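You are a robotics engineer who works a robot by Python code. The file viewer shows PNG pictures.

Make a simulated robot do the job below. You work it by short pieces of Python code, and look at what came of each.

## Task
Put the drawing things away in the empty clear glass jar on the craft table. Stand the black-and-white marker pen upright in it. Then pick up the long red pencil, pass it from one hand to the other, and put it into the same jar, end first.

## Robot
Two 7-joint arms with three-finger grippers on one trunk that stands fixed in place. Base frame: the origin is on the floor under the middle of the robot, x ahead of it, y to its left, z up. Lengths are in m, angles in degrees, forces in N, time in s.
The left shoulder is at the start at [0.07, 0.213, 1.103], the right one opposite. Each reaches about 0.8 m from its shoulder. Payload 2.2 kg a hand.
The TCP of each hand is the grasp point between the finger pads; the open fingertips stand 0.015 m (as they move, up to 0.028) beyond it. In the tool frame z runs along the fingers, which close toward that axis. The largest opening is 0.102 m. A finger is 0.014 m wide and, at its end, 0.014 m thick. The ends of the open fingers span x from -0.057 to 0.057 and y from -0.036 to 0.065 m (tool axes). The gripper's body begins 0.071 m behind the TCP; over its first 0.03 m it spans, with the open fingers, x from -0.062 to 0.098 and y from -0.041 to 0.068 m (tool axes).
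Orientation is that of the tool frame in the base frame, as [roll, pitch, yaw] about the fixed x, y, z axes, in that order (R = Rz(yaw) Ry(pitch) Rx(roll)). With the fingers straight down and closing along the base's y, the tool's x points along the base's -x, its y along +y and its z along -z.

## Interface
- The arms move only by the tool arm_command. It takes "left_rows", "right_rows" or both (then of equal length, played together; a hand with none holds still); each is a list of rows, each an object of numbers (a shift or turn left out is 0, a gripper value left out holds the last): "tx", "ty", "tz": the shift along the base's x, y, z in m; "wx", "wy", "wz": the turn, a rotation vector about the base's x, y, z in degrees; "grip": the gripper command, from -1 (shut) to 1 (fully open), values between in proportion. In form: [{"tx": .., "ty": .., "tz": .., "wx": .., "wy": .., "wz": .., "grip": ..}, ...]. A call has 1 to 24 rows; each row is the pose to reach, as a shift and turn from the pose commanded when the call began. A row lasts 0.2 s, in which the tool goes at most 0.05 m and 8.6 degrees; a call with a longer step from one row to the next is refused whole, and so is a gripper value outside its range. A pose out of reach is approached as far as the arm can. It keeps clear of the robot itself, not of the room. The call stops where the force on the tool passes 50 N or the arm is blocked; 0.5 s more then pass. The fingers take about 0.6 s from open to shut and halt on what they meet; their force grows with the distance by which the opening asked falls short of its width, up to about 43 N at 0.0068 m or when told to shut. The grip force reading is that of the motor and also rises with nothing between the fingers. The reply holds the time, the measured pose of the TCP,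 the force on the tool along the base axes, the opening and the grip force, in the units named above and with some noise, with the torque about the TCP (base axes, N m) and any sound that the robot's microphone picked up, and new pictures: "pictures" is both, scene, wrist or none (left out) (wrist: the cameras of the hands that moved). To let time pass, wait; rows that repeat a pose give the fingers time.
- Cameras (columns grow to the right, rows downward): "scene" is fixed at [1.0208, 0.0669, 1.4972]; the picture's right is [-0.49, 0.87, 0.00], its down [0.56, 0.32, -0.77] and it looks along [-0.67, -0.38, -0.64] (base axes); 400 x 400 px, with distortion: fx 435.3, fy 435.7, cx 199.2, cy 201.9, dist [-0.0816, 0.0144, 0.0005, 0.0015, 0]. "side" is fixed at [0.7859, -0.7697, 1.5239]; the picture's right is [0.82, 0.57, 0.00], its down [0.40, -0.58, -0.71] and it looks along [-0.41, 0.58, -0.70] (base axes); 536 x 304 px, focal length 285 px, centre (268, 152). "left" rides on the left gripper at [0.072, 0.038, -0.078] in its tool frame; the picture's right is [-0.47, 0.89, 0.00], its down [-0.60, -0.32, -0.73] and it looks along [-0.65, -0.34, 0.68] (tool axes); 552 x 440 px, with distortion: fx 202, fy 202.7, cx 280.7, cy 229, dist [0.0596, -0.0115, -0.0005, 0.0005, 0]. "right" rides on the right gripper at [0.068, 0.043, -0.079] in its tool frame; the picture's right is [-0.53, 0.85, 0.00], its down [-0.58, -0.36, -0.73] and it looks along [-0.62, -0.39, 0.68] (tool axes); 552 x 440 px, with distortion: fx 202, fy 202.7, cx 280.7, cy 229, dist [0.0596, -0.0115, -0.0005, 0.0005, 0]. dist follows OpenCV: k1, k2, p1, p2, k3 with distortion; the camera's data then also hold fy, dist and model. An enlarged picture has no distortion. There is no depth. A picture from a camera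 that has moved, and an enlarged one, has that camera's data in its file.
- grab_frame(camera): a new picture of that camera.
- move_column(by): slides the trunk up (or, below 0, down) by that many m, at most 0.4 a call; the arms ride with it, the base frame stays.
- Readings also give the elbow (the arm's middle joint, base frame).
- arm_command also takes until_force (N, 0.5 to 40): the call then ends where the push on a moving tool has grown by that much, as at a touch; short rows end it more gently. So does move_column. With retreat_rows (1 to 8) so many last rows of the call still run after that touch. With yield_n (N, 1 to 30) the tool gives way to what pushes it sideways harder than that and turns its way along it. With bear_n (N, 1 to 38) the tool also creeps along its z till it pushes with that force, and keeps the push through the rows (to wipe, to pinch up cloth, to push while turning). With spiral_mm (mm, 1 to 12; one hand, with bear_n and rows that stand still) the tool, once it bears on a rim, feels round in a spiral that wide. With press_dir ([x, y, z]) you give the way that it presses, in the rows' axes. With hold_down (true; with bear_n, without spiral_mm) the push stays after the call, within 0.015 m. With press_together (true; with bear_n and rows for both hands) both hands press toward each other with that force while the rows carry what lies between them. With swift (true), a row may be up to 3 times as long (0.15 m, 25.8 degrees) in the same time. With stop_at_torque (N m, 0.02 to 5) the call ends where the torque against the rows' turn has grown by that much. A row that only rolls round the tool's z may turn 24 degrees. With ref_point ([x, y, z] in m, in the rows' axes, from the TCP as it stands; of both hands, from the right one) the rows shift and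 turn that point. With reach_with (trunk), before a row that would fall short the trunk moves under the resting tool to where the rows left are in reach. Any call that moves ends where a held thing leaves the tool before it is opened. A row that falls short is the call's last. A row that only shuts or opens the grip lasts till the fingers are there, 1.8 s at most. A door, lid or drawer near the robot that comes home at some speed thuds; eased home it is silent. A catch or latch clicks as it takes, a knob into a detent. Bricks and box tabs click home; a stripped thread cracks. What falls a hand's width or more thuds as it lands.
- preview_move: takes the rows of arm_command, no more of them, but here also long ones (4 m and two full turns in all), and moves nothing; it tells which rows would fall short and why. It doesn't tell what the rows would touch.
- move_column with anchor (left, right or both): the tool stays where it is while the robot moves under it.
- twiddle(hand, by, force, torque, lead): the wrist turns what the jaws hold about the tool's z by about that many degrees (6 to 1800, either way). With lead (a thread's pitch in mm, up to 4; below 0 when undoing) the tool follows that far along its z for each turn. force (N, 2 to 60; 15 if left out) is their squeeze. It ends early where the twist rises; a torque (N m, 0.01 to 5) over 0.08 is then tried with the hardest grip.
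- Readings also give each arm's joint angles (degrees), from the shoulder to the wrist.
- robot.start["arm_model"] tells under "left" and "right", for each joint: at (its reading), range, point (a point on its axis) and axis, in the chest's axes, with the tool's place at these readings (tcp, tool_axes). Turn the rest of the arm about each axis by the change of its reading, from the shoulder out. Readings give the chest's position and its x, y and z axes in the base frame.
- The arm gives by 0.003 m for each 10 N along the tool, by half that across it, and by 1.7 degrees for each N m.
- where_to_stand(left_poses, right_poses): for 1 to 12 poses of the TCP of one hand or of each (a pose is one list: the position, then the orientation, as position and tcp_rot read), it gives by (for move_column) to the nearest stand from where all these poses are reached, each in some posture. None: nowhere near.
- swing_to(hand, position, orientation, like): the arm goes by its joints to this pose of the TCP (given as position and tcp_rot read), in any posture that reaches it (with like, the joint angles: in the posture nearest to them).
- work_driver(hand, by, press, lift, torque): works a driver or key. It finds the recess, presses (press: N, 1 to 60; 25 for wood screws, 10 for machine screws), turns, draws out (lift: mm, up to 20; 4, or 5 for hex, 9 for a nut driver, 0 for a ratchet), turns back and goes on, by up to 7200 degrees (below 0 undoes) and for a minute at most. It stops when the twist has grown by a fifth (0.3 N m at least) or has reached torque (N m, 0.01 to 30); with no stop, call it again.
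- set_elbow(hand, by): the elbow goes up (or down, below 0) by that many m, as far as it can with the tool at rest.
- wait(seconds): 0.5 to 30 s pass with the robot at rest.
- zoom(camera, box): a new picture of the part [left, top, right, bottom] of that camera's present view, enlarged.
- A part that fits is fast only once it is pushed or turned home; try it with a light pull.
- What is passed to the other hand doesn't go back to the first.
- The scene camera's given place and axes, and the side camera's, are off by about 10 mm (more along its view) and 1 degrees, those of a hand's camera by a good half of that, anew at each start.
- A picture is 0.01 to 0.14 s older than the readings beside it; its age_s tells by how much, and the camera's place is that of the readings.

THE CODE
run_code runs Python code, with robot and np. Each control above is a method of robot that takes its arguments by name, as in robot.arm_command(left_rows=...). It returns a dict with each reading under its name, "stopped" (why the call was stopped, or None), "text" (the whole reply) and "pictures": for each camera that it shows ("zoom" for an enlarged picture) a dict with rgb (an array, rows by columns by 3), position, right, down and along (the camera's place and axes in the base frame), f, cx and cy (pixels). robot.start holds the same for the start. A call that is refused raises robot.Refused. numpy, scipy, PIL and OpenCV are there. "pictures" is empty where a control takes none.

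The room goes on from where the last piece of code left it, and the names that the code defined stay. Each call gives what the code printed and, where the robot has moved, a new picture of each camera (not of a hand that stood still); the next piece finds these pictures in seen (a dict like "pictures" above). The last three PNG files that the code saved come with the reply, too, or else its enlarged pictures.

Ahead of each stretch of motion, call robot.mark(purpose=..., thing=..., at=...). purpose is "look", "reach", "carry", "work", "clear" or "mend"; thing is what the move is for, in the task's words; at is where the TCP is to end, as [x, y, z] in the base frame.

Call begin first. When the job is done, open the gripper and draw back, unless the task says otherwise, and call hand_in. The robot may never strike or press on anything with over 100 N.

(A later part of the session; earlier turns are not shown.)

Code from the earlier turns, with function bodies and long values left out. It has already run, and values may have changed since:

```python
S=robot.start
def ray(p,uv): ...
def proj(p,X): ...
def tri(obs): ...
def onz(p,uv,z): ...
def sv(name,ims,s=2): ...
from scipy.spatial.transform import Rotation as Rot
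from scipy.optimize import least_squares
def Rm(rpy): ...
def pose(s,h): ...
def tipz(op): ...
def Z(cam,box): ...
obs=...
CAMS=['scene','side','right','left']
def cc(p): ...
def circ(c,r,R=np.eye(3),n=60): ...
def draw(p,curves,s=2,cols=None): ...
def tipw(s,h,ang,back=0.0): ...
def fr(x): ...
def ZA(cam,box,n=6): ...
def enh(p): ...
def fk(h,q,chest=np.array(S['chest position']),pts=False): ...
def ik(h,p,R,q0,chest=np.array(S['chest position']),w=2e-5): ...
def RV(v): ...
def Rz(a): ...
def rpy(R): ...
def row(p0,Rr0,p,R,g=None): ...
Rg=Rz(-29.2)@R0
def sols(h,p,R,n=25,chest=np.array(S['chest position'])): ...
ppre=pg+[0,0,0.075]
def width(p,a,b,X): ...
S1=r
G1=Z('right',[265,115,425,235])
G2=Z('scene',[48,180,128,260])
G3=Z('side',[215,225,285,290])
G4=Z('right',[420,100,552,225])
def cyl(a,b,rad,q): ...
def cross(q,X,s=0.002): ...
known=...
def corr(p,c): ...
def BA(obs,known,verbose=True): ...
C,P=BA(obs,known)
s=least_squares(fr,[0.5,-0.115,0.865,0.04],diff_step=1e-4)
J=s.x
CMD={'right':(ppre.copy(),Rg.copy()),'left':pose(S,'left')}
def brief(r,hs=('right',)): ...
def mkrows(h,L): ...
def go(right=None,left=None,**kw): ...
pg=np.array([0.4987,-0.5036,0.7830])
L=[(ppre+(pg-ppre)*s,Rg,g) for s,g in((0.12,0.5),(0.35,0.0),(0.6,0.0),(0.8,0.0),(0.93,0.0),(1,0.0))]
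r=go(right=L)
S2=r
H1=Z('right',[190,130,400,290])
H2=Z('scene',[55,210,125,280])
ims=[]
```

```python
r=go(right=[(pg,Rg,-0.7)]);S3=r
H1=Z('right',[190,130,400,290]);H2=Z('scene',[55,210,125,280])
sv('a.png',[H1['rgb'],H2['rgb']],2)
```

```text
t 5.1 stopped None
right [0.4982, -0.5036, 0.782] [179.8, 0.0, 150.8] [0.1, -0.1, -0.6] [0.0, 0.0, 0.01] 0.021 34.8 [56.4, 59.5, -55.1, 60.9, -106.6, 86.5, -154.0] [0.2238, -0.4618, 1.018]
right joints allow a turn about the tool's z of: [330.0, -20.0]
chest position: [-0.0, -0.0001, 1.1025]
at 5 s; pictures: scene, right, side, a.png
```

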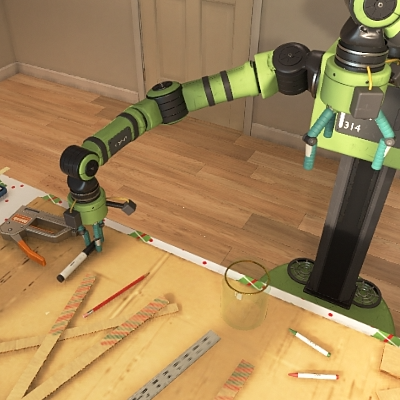

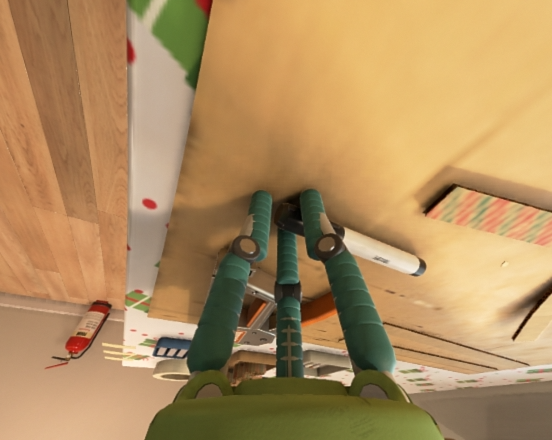

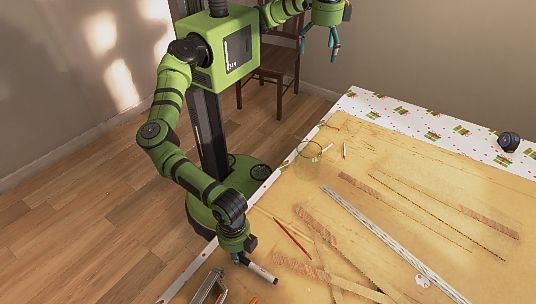

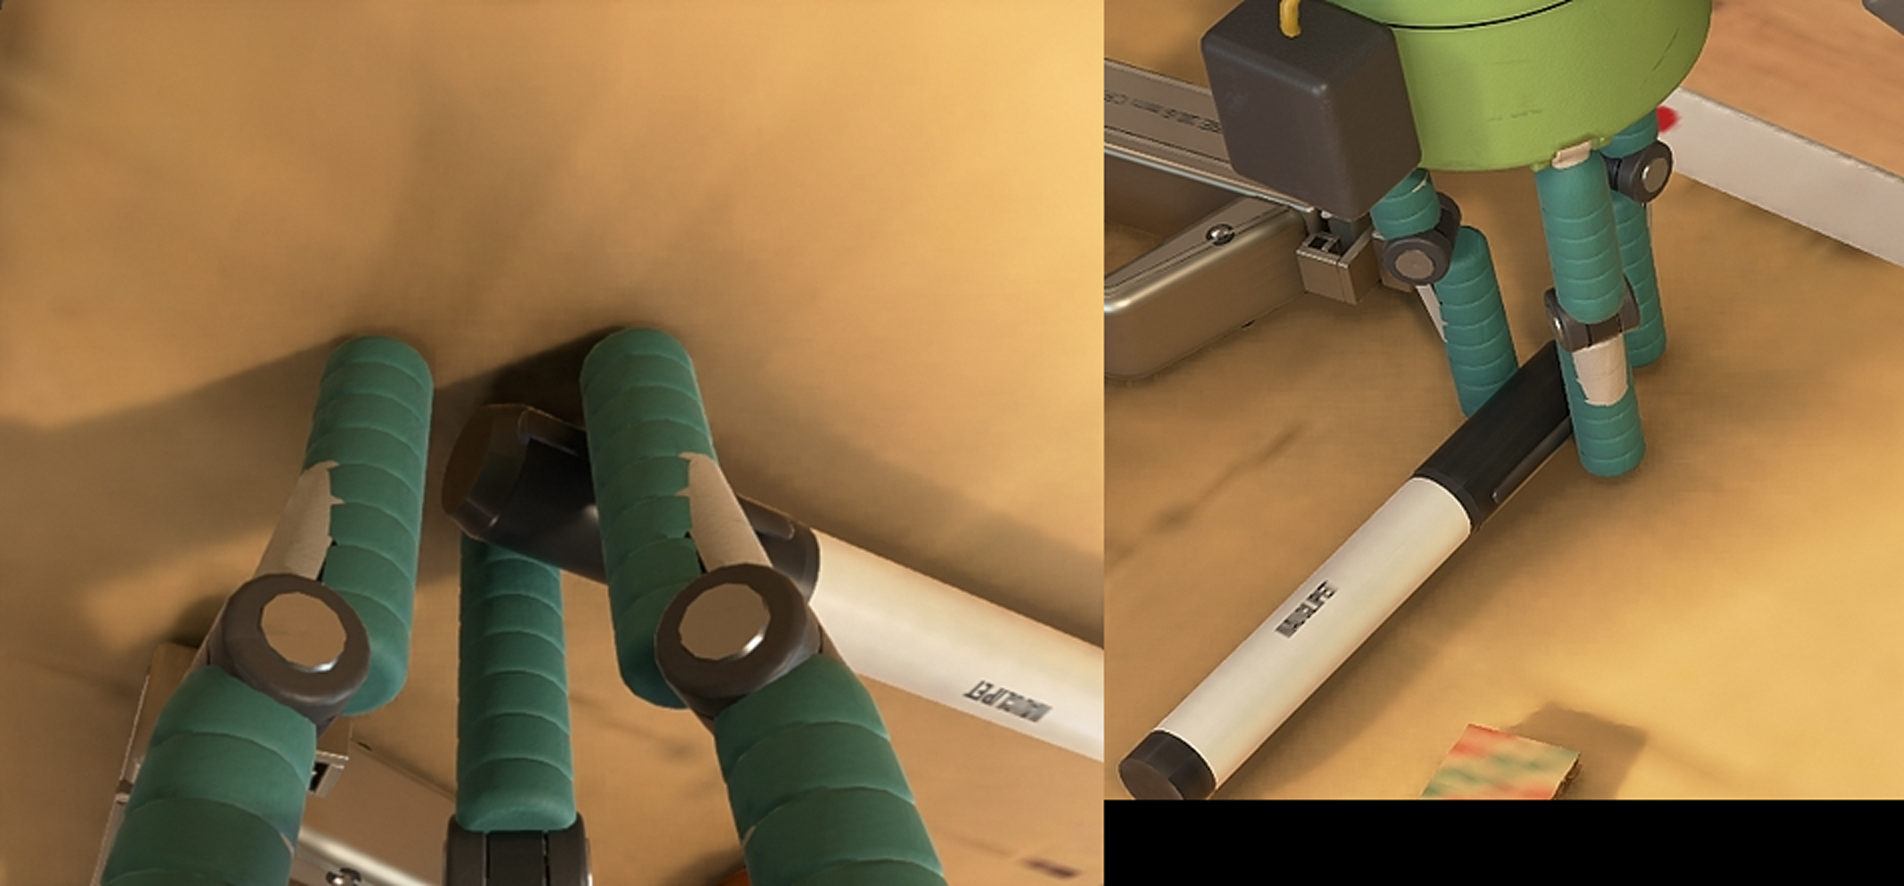

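```python
p_,R_=pose(S3,'right')
mc_t=R_.T@(P['mcap']-p_);me_t=R_.T@(P['mend']-p_);print(mc_t,me_t)
ZR=J[2]+0.0153;print('rim',ZR)
psi=72
Rj=Rz(psi-180)@RV([0,90,0])@Rz(-0.8)@Rg
d=Rj[:,2];Mxy=np.array([J[0],J[1],0])-0.009*d
pj=Mxy+[0,0,ZR+0.022]-Rj@me_t;print(pj,pj+Rj@mc_t)
def ss(t): t=np.clip(t,0,1);return t*t*(3-2*t)
def trap(t,a=0.18):
    t=np.clip(t,0,1);v=1/(1-a)
    return v*t*t/(2*a) if t<a else (1-v*(1-t)**2/(2*a) if t>1-a else v*(t-a/2))
def sl(Ra,Rb,s): return Rot.from_rotvec(Rot.from_matrix(Rb@Ra.T).as_rotvec()*s).as_matrix()@Ra
def chk(h,L):
    pp,RR=CMD[h];out=[]
    for x in L:
        out.append((round(float(np.linalg.norm(x[0]-pp)),3),round(float(np.degrees(Rot.from_matrix(x[1]@RR.T).magnitude())),1)));pp,RR=x[0],x[1]
    print(out)
n=21;L=[]
for i in range(1,n+1):
    t=i/n;p=pg+(pj-pg)*trap((t-0.08)/0.92,0.35);p[2]=pg[2]+(pj[2]+0.01-pg[2])*trap(t/0.7,0.25)-0.01*ss((t-0.8)/0.2)
    L.append((p,sl(Rg,Rj,trap((t-0.05)/0.95))))
chk('right',L)
qq=np.array(S3['right_joint angles'])
for p,R in L:
    qq,e1,e2=ik('right',p,R,qq);print(p,p+R@me_t,qq.round())
print(robot.preview_move(right_rows=mkrows('right',L+[(pj-[0,0,0.07],Rj),(pj-[0,0,0.14],Rj)]))['text'])
```

```text
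[ 0.0032 -0.0021  0.0209] [-0.1139  0.0652  0.0201]
rim 0.8816035999086105
[ 0.4916 -0.1424  1.0348] [ 0.4978 -0.1224  1.0387]
[(0.003, 0.0), (0.01, 1.0), (0.017, 3.2), (0.024, 5.5), (0.027, 7.6), (0.029, 8.0), (0.031, 8.0), (0.034, 8.0), (0.037, 8.0), (0.037, 8.0), (0.037, 8.0), (0.035, 8.0), (0.032, 8.0), (0.03, 8.0), (0.028, 8.0), (0.023, 8.0), (0.019, 8.0), (0.015, 7.6), (0.011, 5.6), (0.007, 3.4), (0.003, 1.1)]
[ 0.4987 -0.5036  0.7862] [ 0.6299 -0.5023  0.7661] [  57.   60.  -55.   61. -107.   87. -154.]
[ 0.4987 -0.5034  0.7959] [ 0.6297 -0.5033  0.7748] [  58.   60.  -55.   61. -106.   89. -154.]
[ 0.4986 -0.4999  0.8121] [ 0.629  -0.5037  0.7874] [  60.   59.  -54.   59. -105.   93. -153.]
[ 0.4985 -0.4922  0.8344] [ 0.6272 -0.5021  0.8036] [  64.   57.  -54.   55. -103.   98. -151.]
[ 0.4982 -0.4802  0.8581] [ 0.6237 -0.4978  0.8185] [  68.   55.  -53.   49. -102.  105. -149.]
[ 0.4979 -0.4639  0.8819] [ 0.6186 -0.4885  0.8324] [  72.   52.  -52.   44.  -99.  110. -144.]
[ 0.4975 -0.4434  0.9056] [ 0.6123 -0.4737  0.8461] [  75.   50.  -52.   41.  -95.  115. -138.]
[ 0.497  -0.4187  0.9293] [ 0.6047 -0.4531  0.8598] [  81.   51.  -64.   41.  -80.  115. -129.]
[ 0.4965 -0.3903  0.9531] [ 0.5962 -0.4275  0.8737] [  83.   52.  -68.   44.  -69.  115. -118.]
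[ 0.4959 -0.3616  0.9768] [ 0.5869 -0.3998  0.888 ] [  83.   53.  -66.   48.  -62.  115. -106.]
[ 0.4953 -0.3328  1.0006] [ 0.5769 -0.3705  0.9029] [ 81.  55. -64.  54. -54. 112. -95.]
[ 0.4948 -0.304   1.0213] [ 0.5665 -0.3396  0.9154] [ 80.  57. -62.  60. -47. 107. -84.]
[ 0.4942 -0.2753  1.0355] [ 0.5559 -0.3071  0.9223] [ 77.  59. -61.  67. -41.  99. -75.]
[ 0.4936 -0.2465  1.0432] [ 0.5452 -0.2732  0.9239] [ 74.  61. -60.  75. -36.  90. -68.]
[ 0.4931 -0.219   1.0448] [ 0.5347 -0.2391  0.9204] [ 71.  63. -60.  83. -32.  79. -63.]
[ 0.4926 -0.1956  1.0448] [ 0.5247 -0.2079  0.9166] [ 67.  65. -60.  89. -28.  69. -60.]
[ 0.4923 -0.1765  1.0448] [ 0.5152 -0.1798  0.914 ] [ 63.  67. -60.  96. -24.  59. -57.]
[ 0.492  -0.1616  1.0428] [ 0.507  -0.1556  0.9111] [ 59.  68. -59. 101. -20.  49. -57.]
[ 0.4918 -0.1509  1.0395] [ 0.5014 -0.1377  0.9077] [ 56.  69. -59. 105. -17.  42. -57.]
[ 0.4916 -0.1446  1.0363] [ 0.4983 -0.1268  0.9049] [ 54.  69. -58. 108. -15.  38. -58.]
[ 0.4916 -0.1424  1.0348] [ 0.4973 -0.1232  0.9036] [ 53.  69. -58. 108. -14.  36. -58.]
every row is in reach
at 5 s; pictures: scene, side
```

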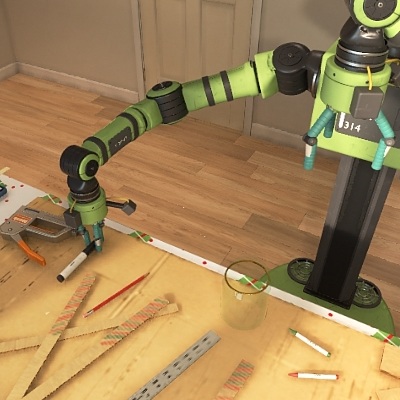

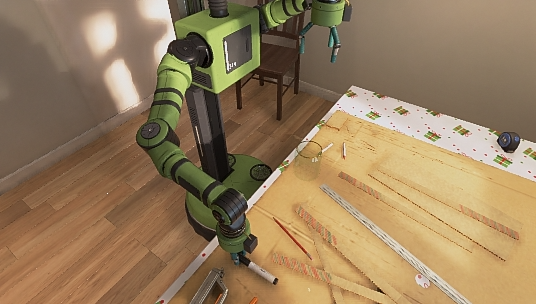

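```python
robot.mark(purpose='carry',thing='black-and-white marker pen',at=[float(pj[0]),float(pj[1]),0.902])
pl=pg+[0,0,0.035]
r=go(right=[(pg+[0,0,z],Rg) for z in(0.008,0.024,0.035)]);S4=r
def showmark(s,views,rad=0.009):
    p_,R_=pose(s,'right');ims=[]
    for p in views:
        q=cc(p);ims.append(draw(p,cyl(p_+R_@mc_t,p_+R_@me_t,rad,q),2))
    return ims
sv('a.png',showmark(r,[Z('right',[230,140,440,300]),Z('scene',[40,200,125,285])]),1)
```

```text
t 6.2 stopped None
right [0.4986, -0.5028, 0.82] [179.8, 0.0, 150.8] [-0.3, -0.9, 0.1] [-0.03, 0.06, 0.01] 0.0205 41.5 [59.6, 61.3, -54.4, 64.0, -106.2, 91.2, -152.7] [0.2207, -0.4691, 1.0347]
right joints allow a turn about the tool's z of: [330.0, -20.0]
chest position: [-0.0, -0.0001, 1.1025]
at 6 s; pictures: scene, right, side, a.png
```

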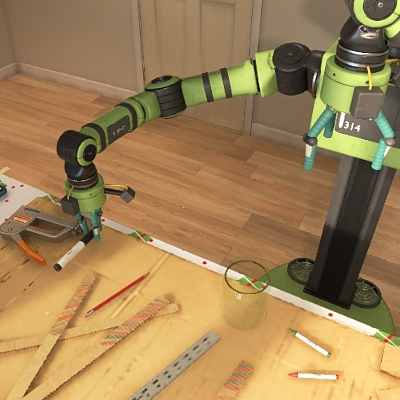

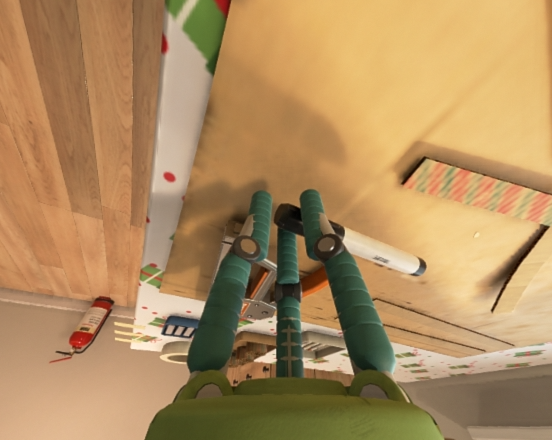

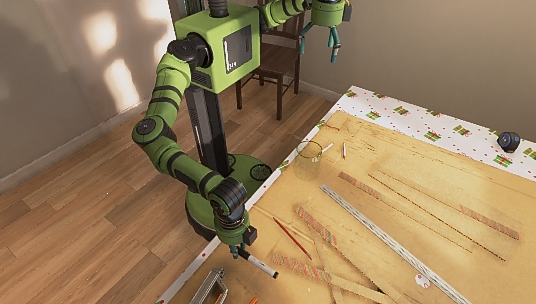

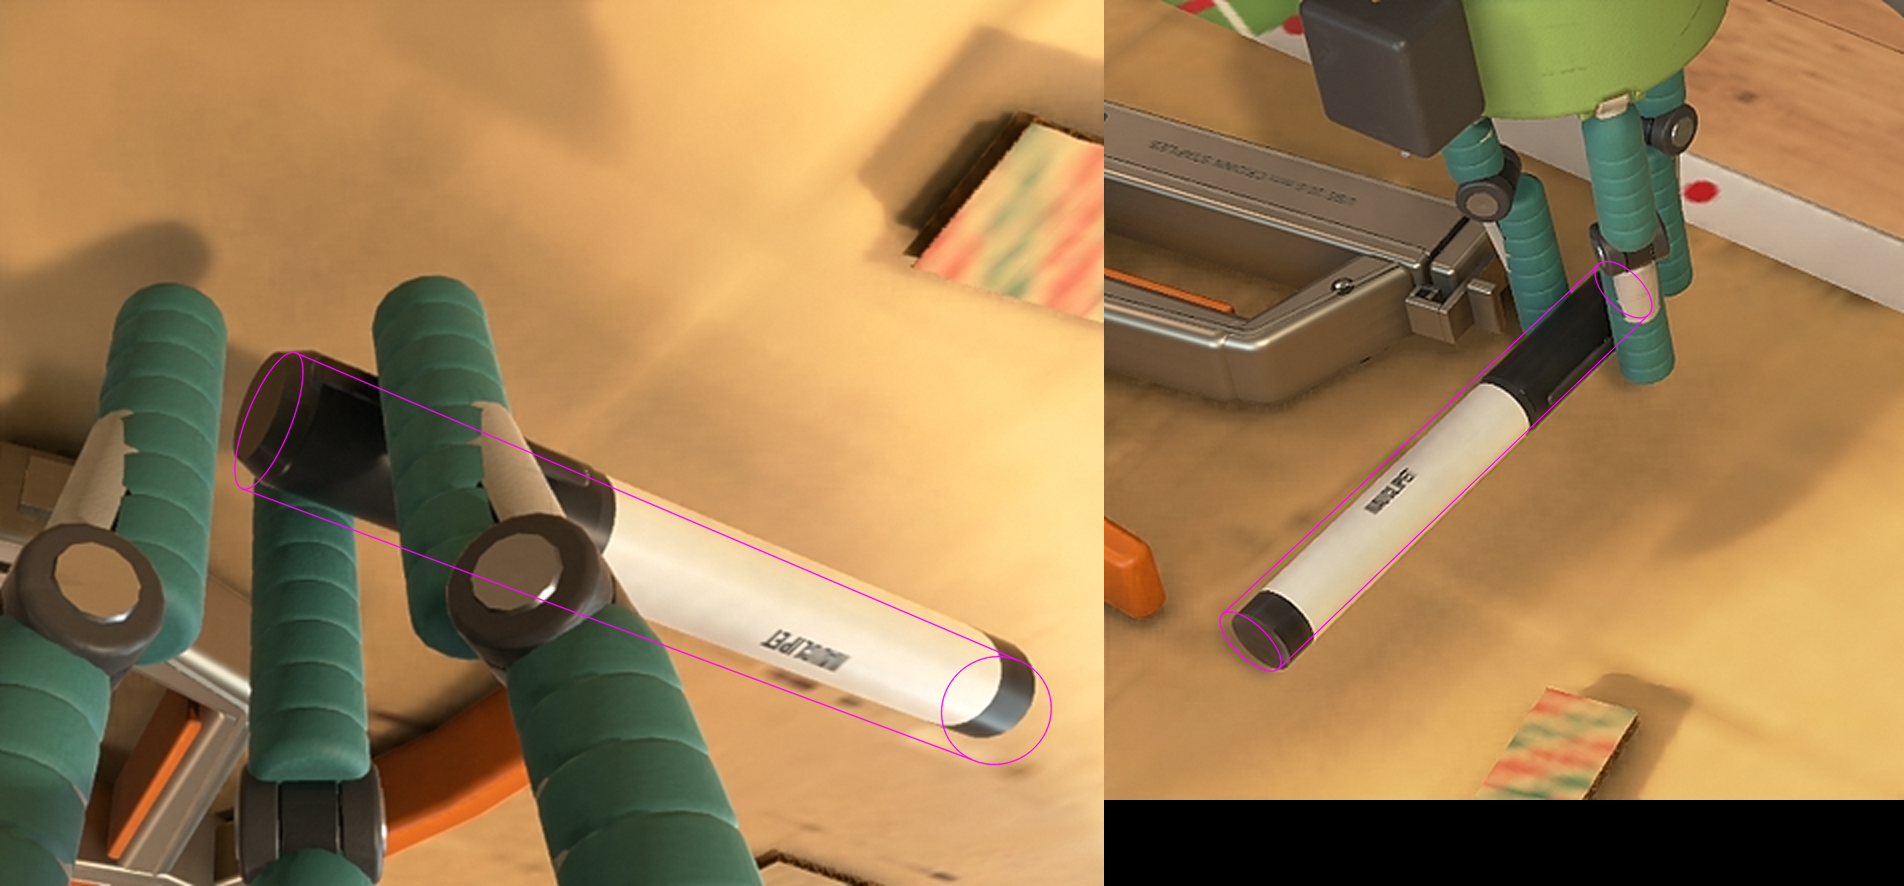

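```python
def bez(Ps,s):
    Ps=[np.array(p,float) for p in Ps]
    while len(Ps)>1: Ps=[a+(b-a)*s for a,b in zip(Ps,Ps[1:])]
    return Ps[0]
def Rpath(s): return Rz((psi-180)*(s+0.25*s*(1-s)))@RV([0,90*(s-0.25*s*(1-s)),0])@Rz(-0.8*s)@Rg
n=19;L=[]
for i in range(1,n+1):
    t=i/n;s=trap(t,0.13)
    p=bez([pl,pl+[-0.03,0.09,0.10],pj+[-0.02,-0.10,0.015],pj],s)
    L.append((p,Rpath(s)))
chk('right',L)
qq=np.array(S4['right_joint angles'])
for p,R in L:
    qq,e1,e2=ik('right',p,R,qq);print(p,p+R@me_t,qq.round())
pv=robot.preview_move(right_rows=mkrows('right',L+[(pj-[0,0,0.14],Rj)]))['text'];print(pv)
ok=all((p+R@me_t)[2]>ZR+0.015 or np.linalg.norm((p+R@me_t)[:2]-J[:2])>0.08 for p,R in L)
if ok and pv.startswith('every'):
    r=go(right=L);S5=r
    V=[Z('scene',[195,130,305,300]),Z('side',[275,80,345,170]),Z('right',[230,140,500,340]),Z('left',[150,90,330,300])]
    ims=showmark(r,V);sv('a.png',ims[:2],1);sv('b.png',ims[2:],0.85)
```

```text
[(0.005, 1.9), (0.016, 5.5), (0.026, 8.6), (0.028, 9.0), (0.029, 8.9), (0.029, 8.8), (0.03, 8.7), (0.03, 8.6), (0.029, 8.6), (0.029, 8.5), (0.028, 8.5), (0.027, 8.4), (0.026, 8.4), (0.025, 8.4), (0.023, 8.4), (0.022, 8.4), (0.019, 8.0), (0.012, 5.1), (0.004, 1.7)]
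[ 0.4976 -0.5003  0.8217] [ 0.6285 -0.5027  0.7997] [  60.   61.  -55.   64. -106.   93. -151.]
[ 0.4945 -0.4898  0.8329] [ 0.6236 -0.5034  0.8051] [  62.   60.  -55.   64. -107.   97. -145.]
[ 0.4902 -0.4722  0.8509] [ 0.6141 -0.5022  0.8139] [  65.   58.  -55.   64. -106.  103. -135.]
[ 0.4863 -0.4523  0.87  ] [ 0.602  -0.4976  0.8232] [  67.   56.  -54.   63. -104.  110. -126.]
[ 0.4831 -0.4313  0.8892] [ 0.5882 -0.4893  0.8325] [  70.   54.  -53.   61. -101.  115. -117.]
[ 0.4806 -0.4092  0.9081] [ 0.5732 -0.4772  0.8417] [  77.   54.  -64.   60.  -90.  115. -107.]
[ 0.4786 -0.3863  0.9267] [ 0.5576 -0.461   0.8505] [ 82.  54. -71.  59. -80. 115. -97.]
[ 0.4773 -0.3628  0.9445] [ 0.542 -0.441  0.859] [ 84.  54. -73.  59. -71. 115. -88.]
[ 0.4766 -0.3388  0.9615] [ 0.5271 -0.4172  0.867 ] [ 84.  54. -71.  60. -65. 114. -77.]
[ 0.4764 -0.3147  0.9773] [ 0.5135 -0.3899  0.8744] [ 83.  55. -70.  63. -58. 111. -68.]
[ 0.4767 -0.2905  0.9917] [ 0.5017 -0.3595  0.8811] [ 81.  57. -68.  68. -51. 106. -59.]
[ 0.4776 -0.2666  1.0045] [ 0.4922 -0.3267  0.8871] [ 79.  60. -66.  73. -45.  99. -52.]
[ 0.4789 -0.243   1.0155] [ 0.4855 -0.292   0.8923] [ 76.  62. -65.  79. -40.  89. -47.]
[ 0.4808 -0.22    1.0243] [ 0.4819 -0.256   0.8966] [ 73.  65. -64.  86. -35.  79. -44.]
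[ 0.4831 -0.1979  1.0309] [ 0.4815 -0.2197  0.8999] [ 69.  67. -63.  93. -31.  68. -44.]
[ 0.4858 -0.1767  1.0348] [ 0.4844 -0.1836  0.9023] [ 64.  69. -62.  99. -26.  56. -46.]
[ 0.4888 -0.1576  1.036 ] [ 0.4902 -0.1502  0.9035] [ 58.  70. -59. 105. -21.  45. -50.]
[ 0.4909 -0.1461  1.0353] [ 0.4954 -0.1298  0.9036] [ 53.  69. -57. 108. -17.  38. -55.]
[ 0.4916 -0.1424  1.0348] [ 0.4973 -0.1232  0.9036] [ 52.  69. -56. 108. -15.  36. -57.]
every row is in reach
Traceback (most recent call last):
  File "code19", line 18, in <module>
    r=go(right=L);S5=r
  File "code15", line 13, in go
    r=robot.arm_command(**a,**kw)
Refused: row 4 steps farther than a row can; nothing moved
at 6 s; pictures: scene, side
```

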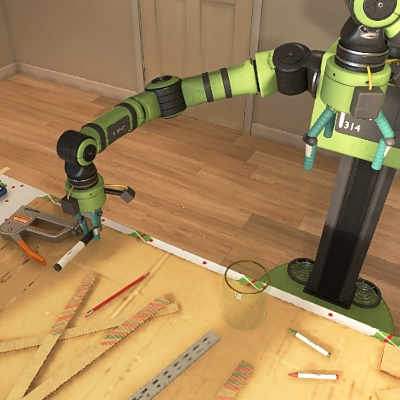

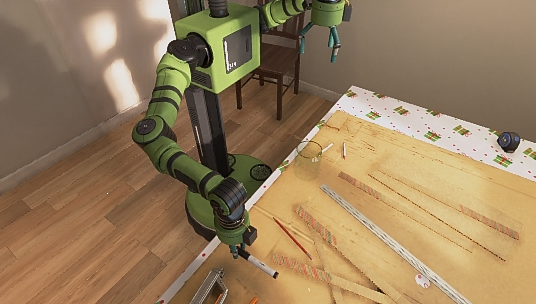

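```python
def Rpath(s): return Rz((psi-180)*(s+0.4*s*(1-s)))@RV([0,90*(s-0.4*s*(1-s)),0])@Rz(-0.8*s)@Rg
n=22;L=[]
for i in range(1,n+1):
    t=i/n;s=trap(t,0.13)
    L.append((bez([pl,pl+[-0.03,0.11,0.075],pj+[-0.02,-0.09,0.02],pj],s),Rpath(s)))
chk('right',L)
pv=robot.preview_move(right_rows=mkrows('right',L+[(pj-[0,0,0.14],Rj)]))['text'];print(pv)
ok=all((p+R@me_t)[2]>ZR+0.015 or np.linalg.norm((p+R@me_t)[:2]-J[:2])>0.08 for p,R in L);print(ok,min((p+R@me_t)[2] for p,R in L))
if ok and pv.startswith('every'):
    r=go(right=L);S5=r
    V=[Z('scene',[195,130,305,300]),Z('side',[275,80,345,170]),Z('right',[230,140,500,340]),Z('left',[150,90,330,300])]
    ims=showmark(r,V);sv('a.png',ims[:2],1);sv('b.png',ims[2:],0.85)
```

```text
[(0.004, 1.5), (0.012, 4.4), (0.02, 7.2), (0.024, 8.1), (0.025, 8.0), (0.025, 7.9), (0.026, 7.7), (0.026, 7.6), (0.026, 7.6), (0.026, 7.5), (0.026, 7.4), (0.025, 7.3), (0.024, 7.3), (0.023, 7.3), (0.022, 7.2), (0.021, 7.2), (0.019, 7.2), (0.018, 7.3), (0.017, 7.3), (0.014, 6.4), (0.008, 3.9), (0.003, 1.3)]
every row is in reach
True 0.7988241433676384
t 11.0 stopped None
right [0.4911, -0.1435, 1.0354] [-90.6, -60.0, -17.4] [0.3, 0.0, 0.1] [-0.01, -0.01, 0.05] 0.0205 41.1 [49.8, 68.2, -53.7, 108.7, -17.9, 36.6, -55.0] [0.1821, -0.4878, 1.0291]
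right joints allow a turn about the tool's z of: [270.0, -150.0]
chest position: [0.0007, -0.0001, 1.103]
at 11 s; pictures: scene, right, side, a.png, b.png
```

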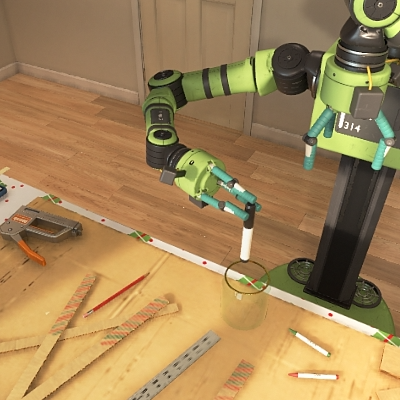

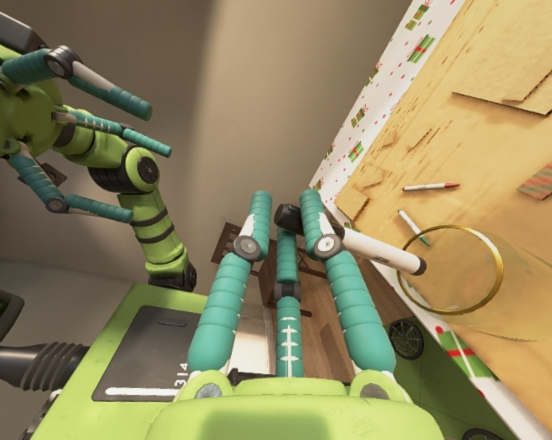

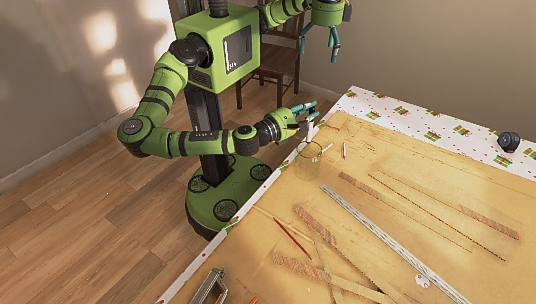

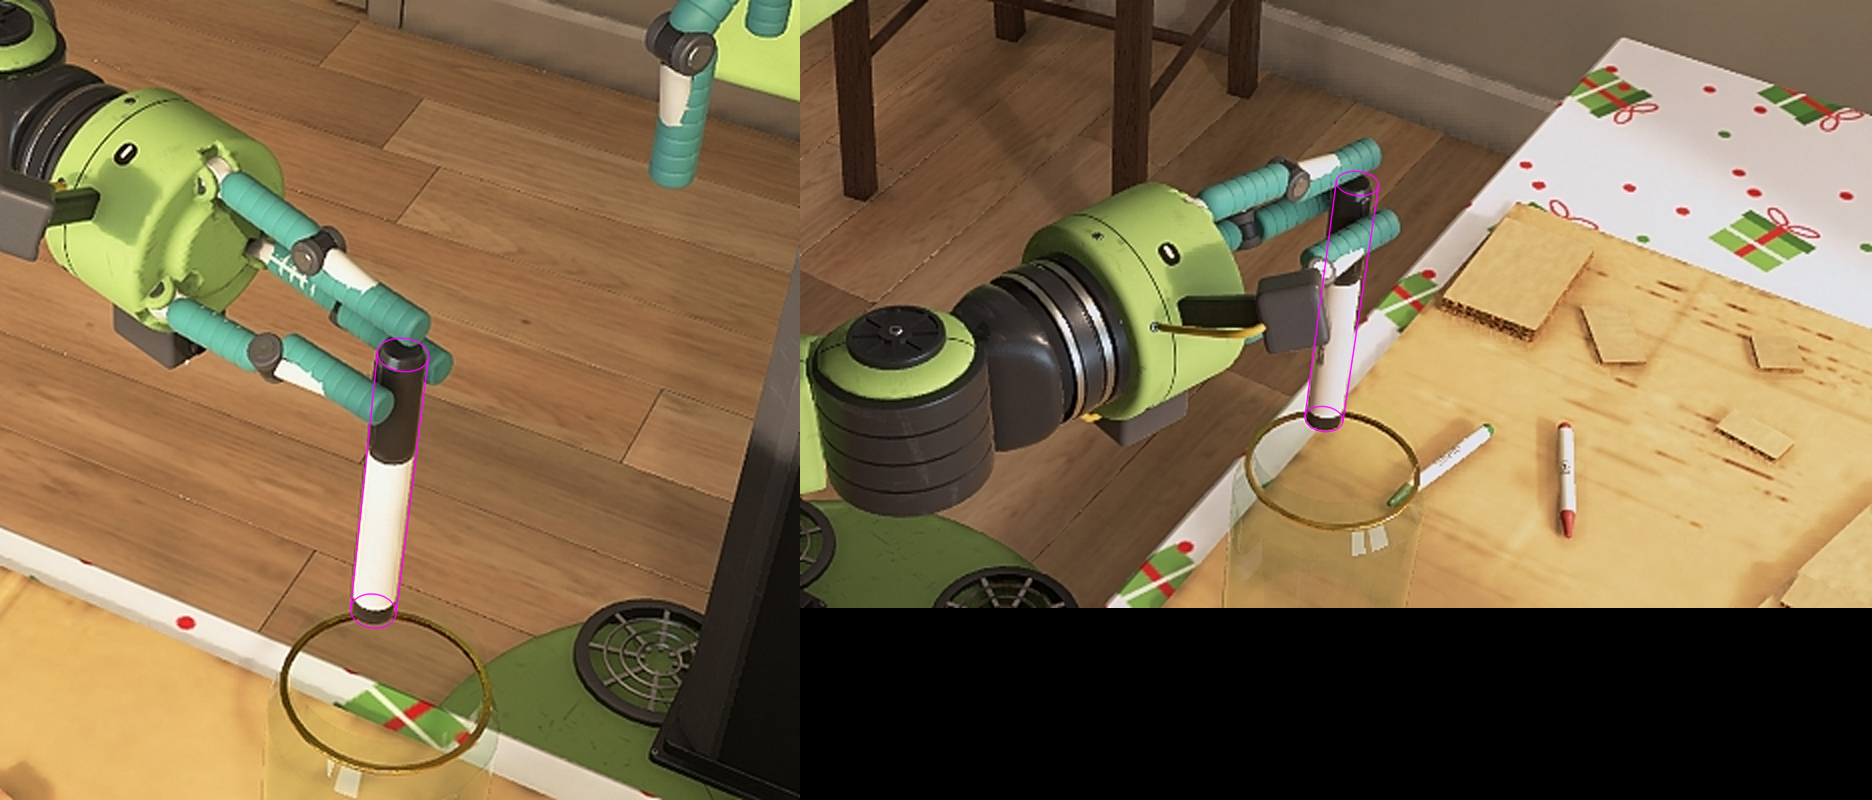

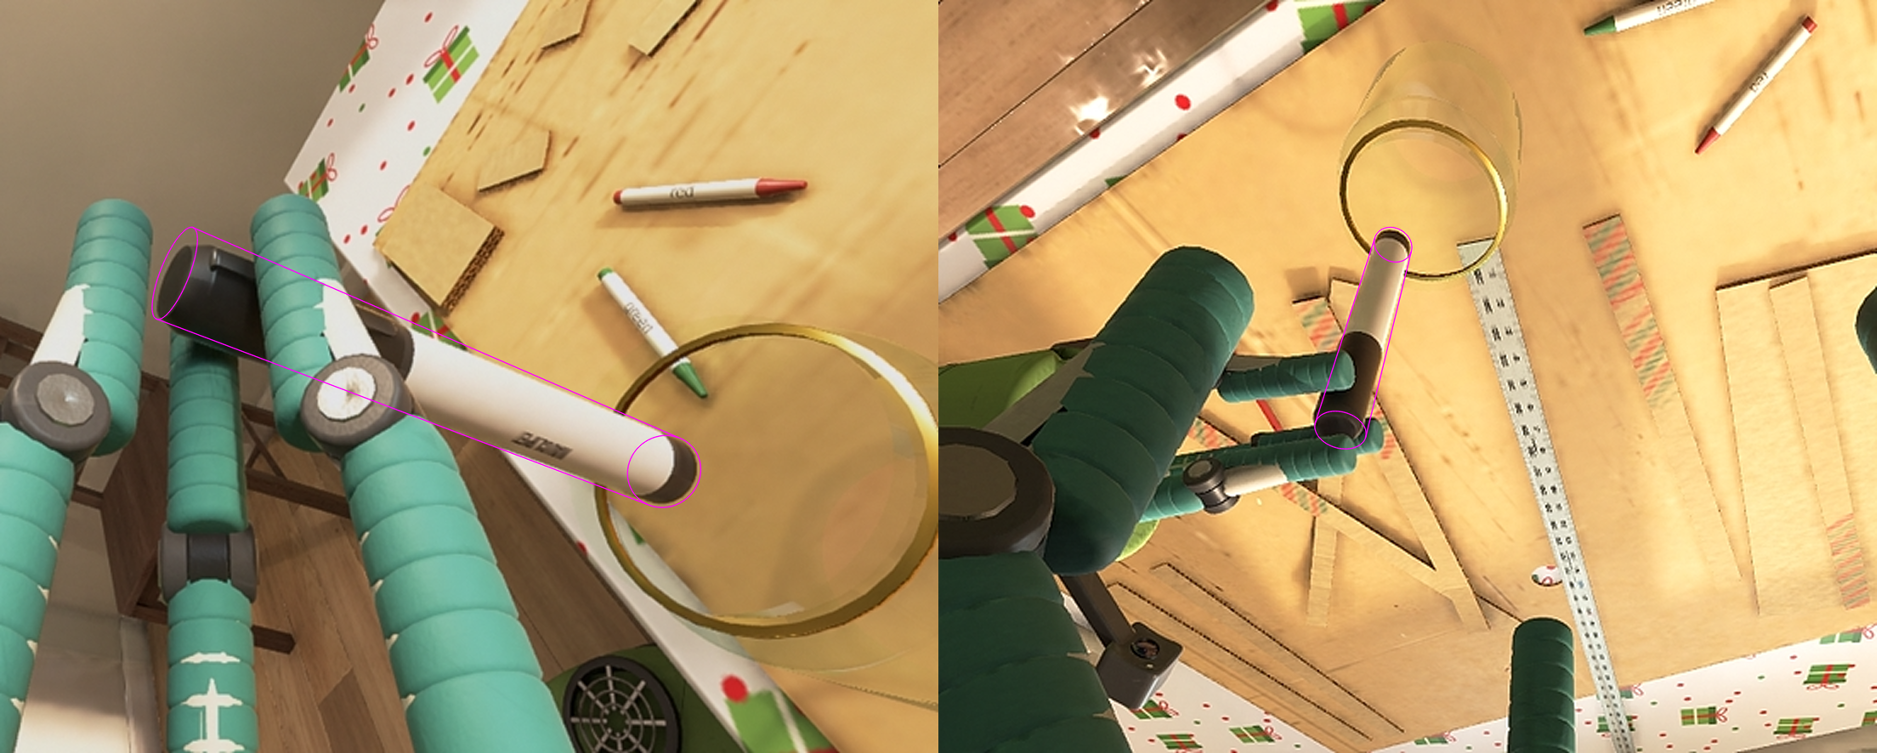

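```python
p1=np.array([pj[0],pj[1],0.909])
n=7
r=go(right=[(pj+(p1-pj)*trap(i/n,0.35),Rj) for i in range(1,n+1)]);S6=r
V=[ZA('scene',[195,230,295,335]),ZA('side',[283,125,335,184]),ZA('right',[230,110,500,340]),ZA('left',[195,95,295,200])]
ims=showmark(r,V);sv('a.png',ims[:2],1);sv('b.png',ims[2:],0.85)
ims=[]
for p in (V[0],V[2]):
    q=cc(p);ims.append(draw(enh(p),[(q,circ([J[0],J[1],ZR],0.040)[i:i+2]) for i in range(0,58,3)],2))
sv('c.png',ims,1)
```

```text
t 12.8 stopped None
right [0.4914, -0.142, 0.907] [-90.7, -60.1, -17.3] [0.4, 0.4, 0.5] [0.03, 0.01, -0.01] 0.0205 41.0 [33.3, 59.9, -51.6, 97.4, -16.4, 42.3, -74.3] [0.18, -0.4637, 0.9707]
right joints allow a turn about the tool's z of: [290.0, -130.0]
chest position: [0.0008, -0.0001, 1.103]
at 13 s; pictures: scene, right, side, a.png, b.png, c.png
```

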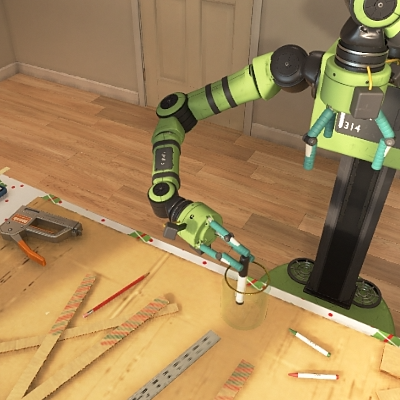

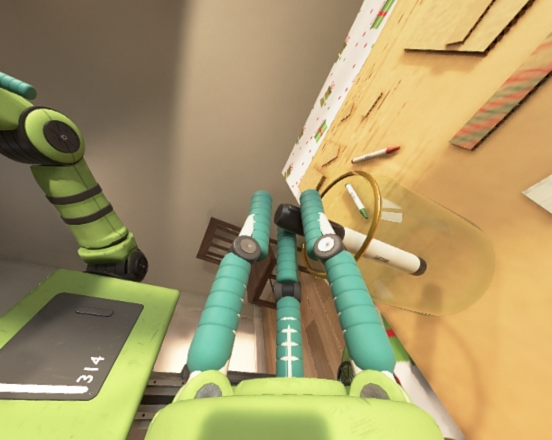

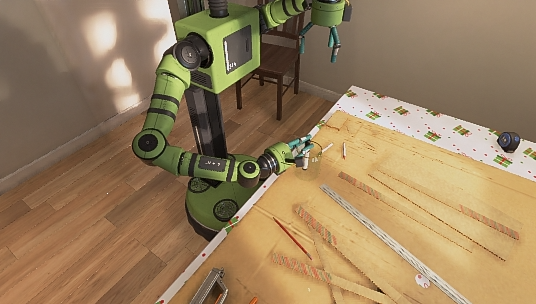

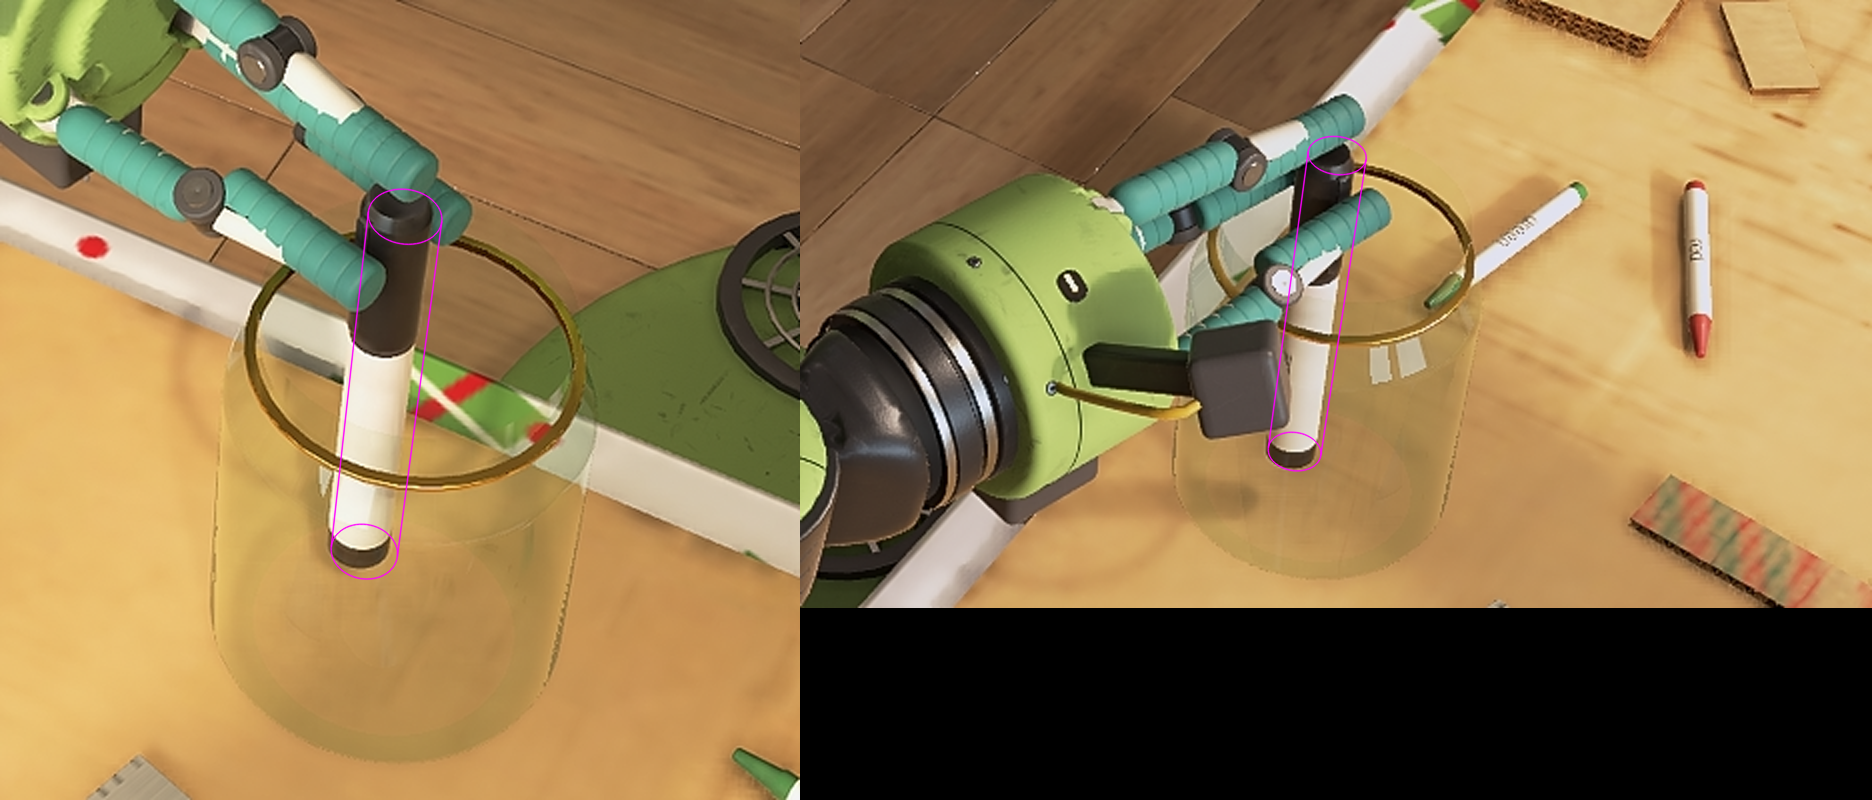

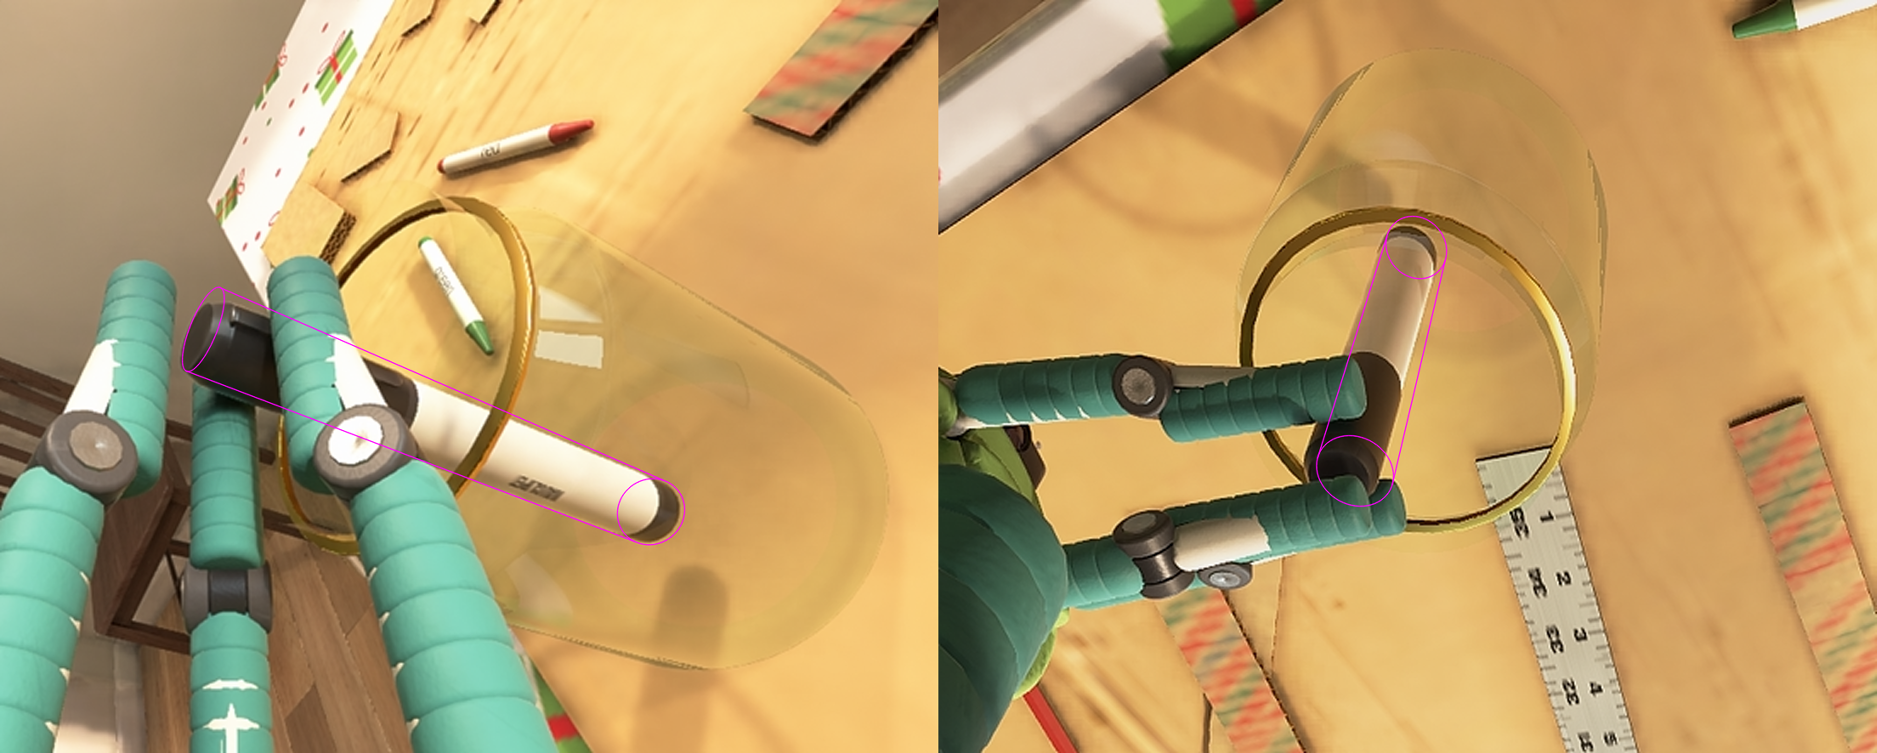

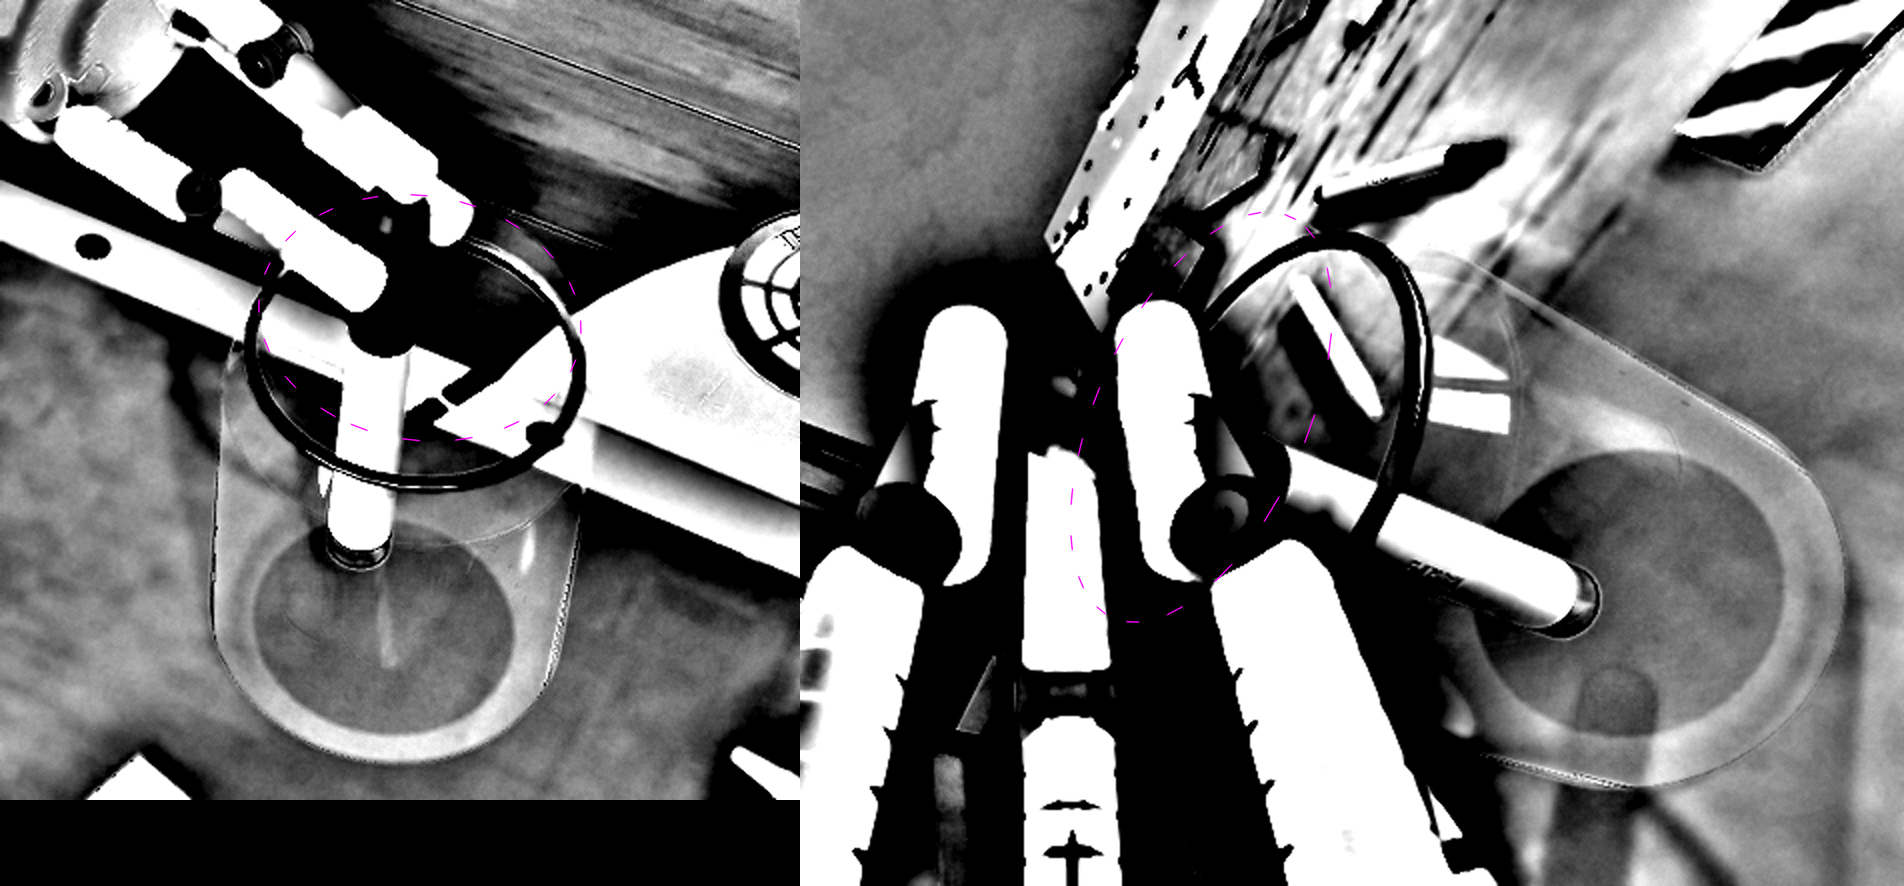

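```python
p_,R_=pose(S6,'right');a=R_@(mc_t-me_t);print(np.degrees(a[:2]/a[2]),p_+R_@me_t)
top=tri([(cc(V[0]),(399/2,209/2)),(cc(V[1]),((1331-800)/2,156/2)),(cc(V[3]),((1343-938)/1.7,464/1.7))])
bot=tri([(cc(V[0]),(359.5/2,545/2)),(cc(V[1]),((1293-800)/2,450/2)),(cc(V[3]),((1410-938)/1.7,254/1.7))])
print(top,bot);a=top[0]-bot[0];print(np.degrees(a[:2]/a[2]))
```

```text
[0.2239 0.6621] [ 0.4971 -0.1235  0.7757]
(array([ 0.4958, -0.1236,  0.9103]), [0.0006, 0.0007, 0.0007]) (array([ 0.4973, -0.1251,  0.7778]), [0.0002, 0.0, 0.0002])
[-0.6588  0.6301]
at 13 s; pictures: none, as the robot has not moved
```

```python
Rj2=RV([0.6,0.2,0])@Rj
p2=np.array([pj[0],pj[1],0.9005])
r=go(right=[((p1+p2)/2,Rj2),(p2,Rj2)],until_force=2.5);S7=r
V=[Z('scene',[195,230,295,335]),Z('right',[230,110,500,340])]
sv('a.png',[v['rgb'] for v in V],2)
```

```text
t 13.7 stopped None
right [0.4919, -0.1426, 0.899] [-88.9, -59.6, -18.9] [0.1, 0.2, -0.1] [0.02, 0.01, -0.01] 0.0205 41.2 [31.8, 58.6, -51.0, 96.0, -15.7, 43.3, -76.0] [0.1761, -0.4577, 0.9622]
right joints allow a turn about the tool's z of: [290.0, -130.0]
chest position: [0.0009, -0.0001, 1.103]
at 14 s; pictures: scene, right, side, a.png
```

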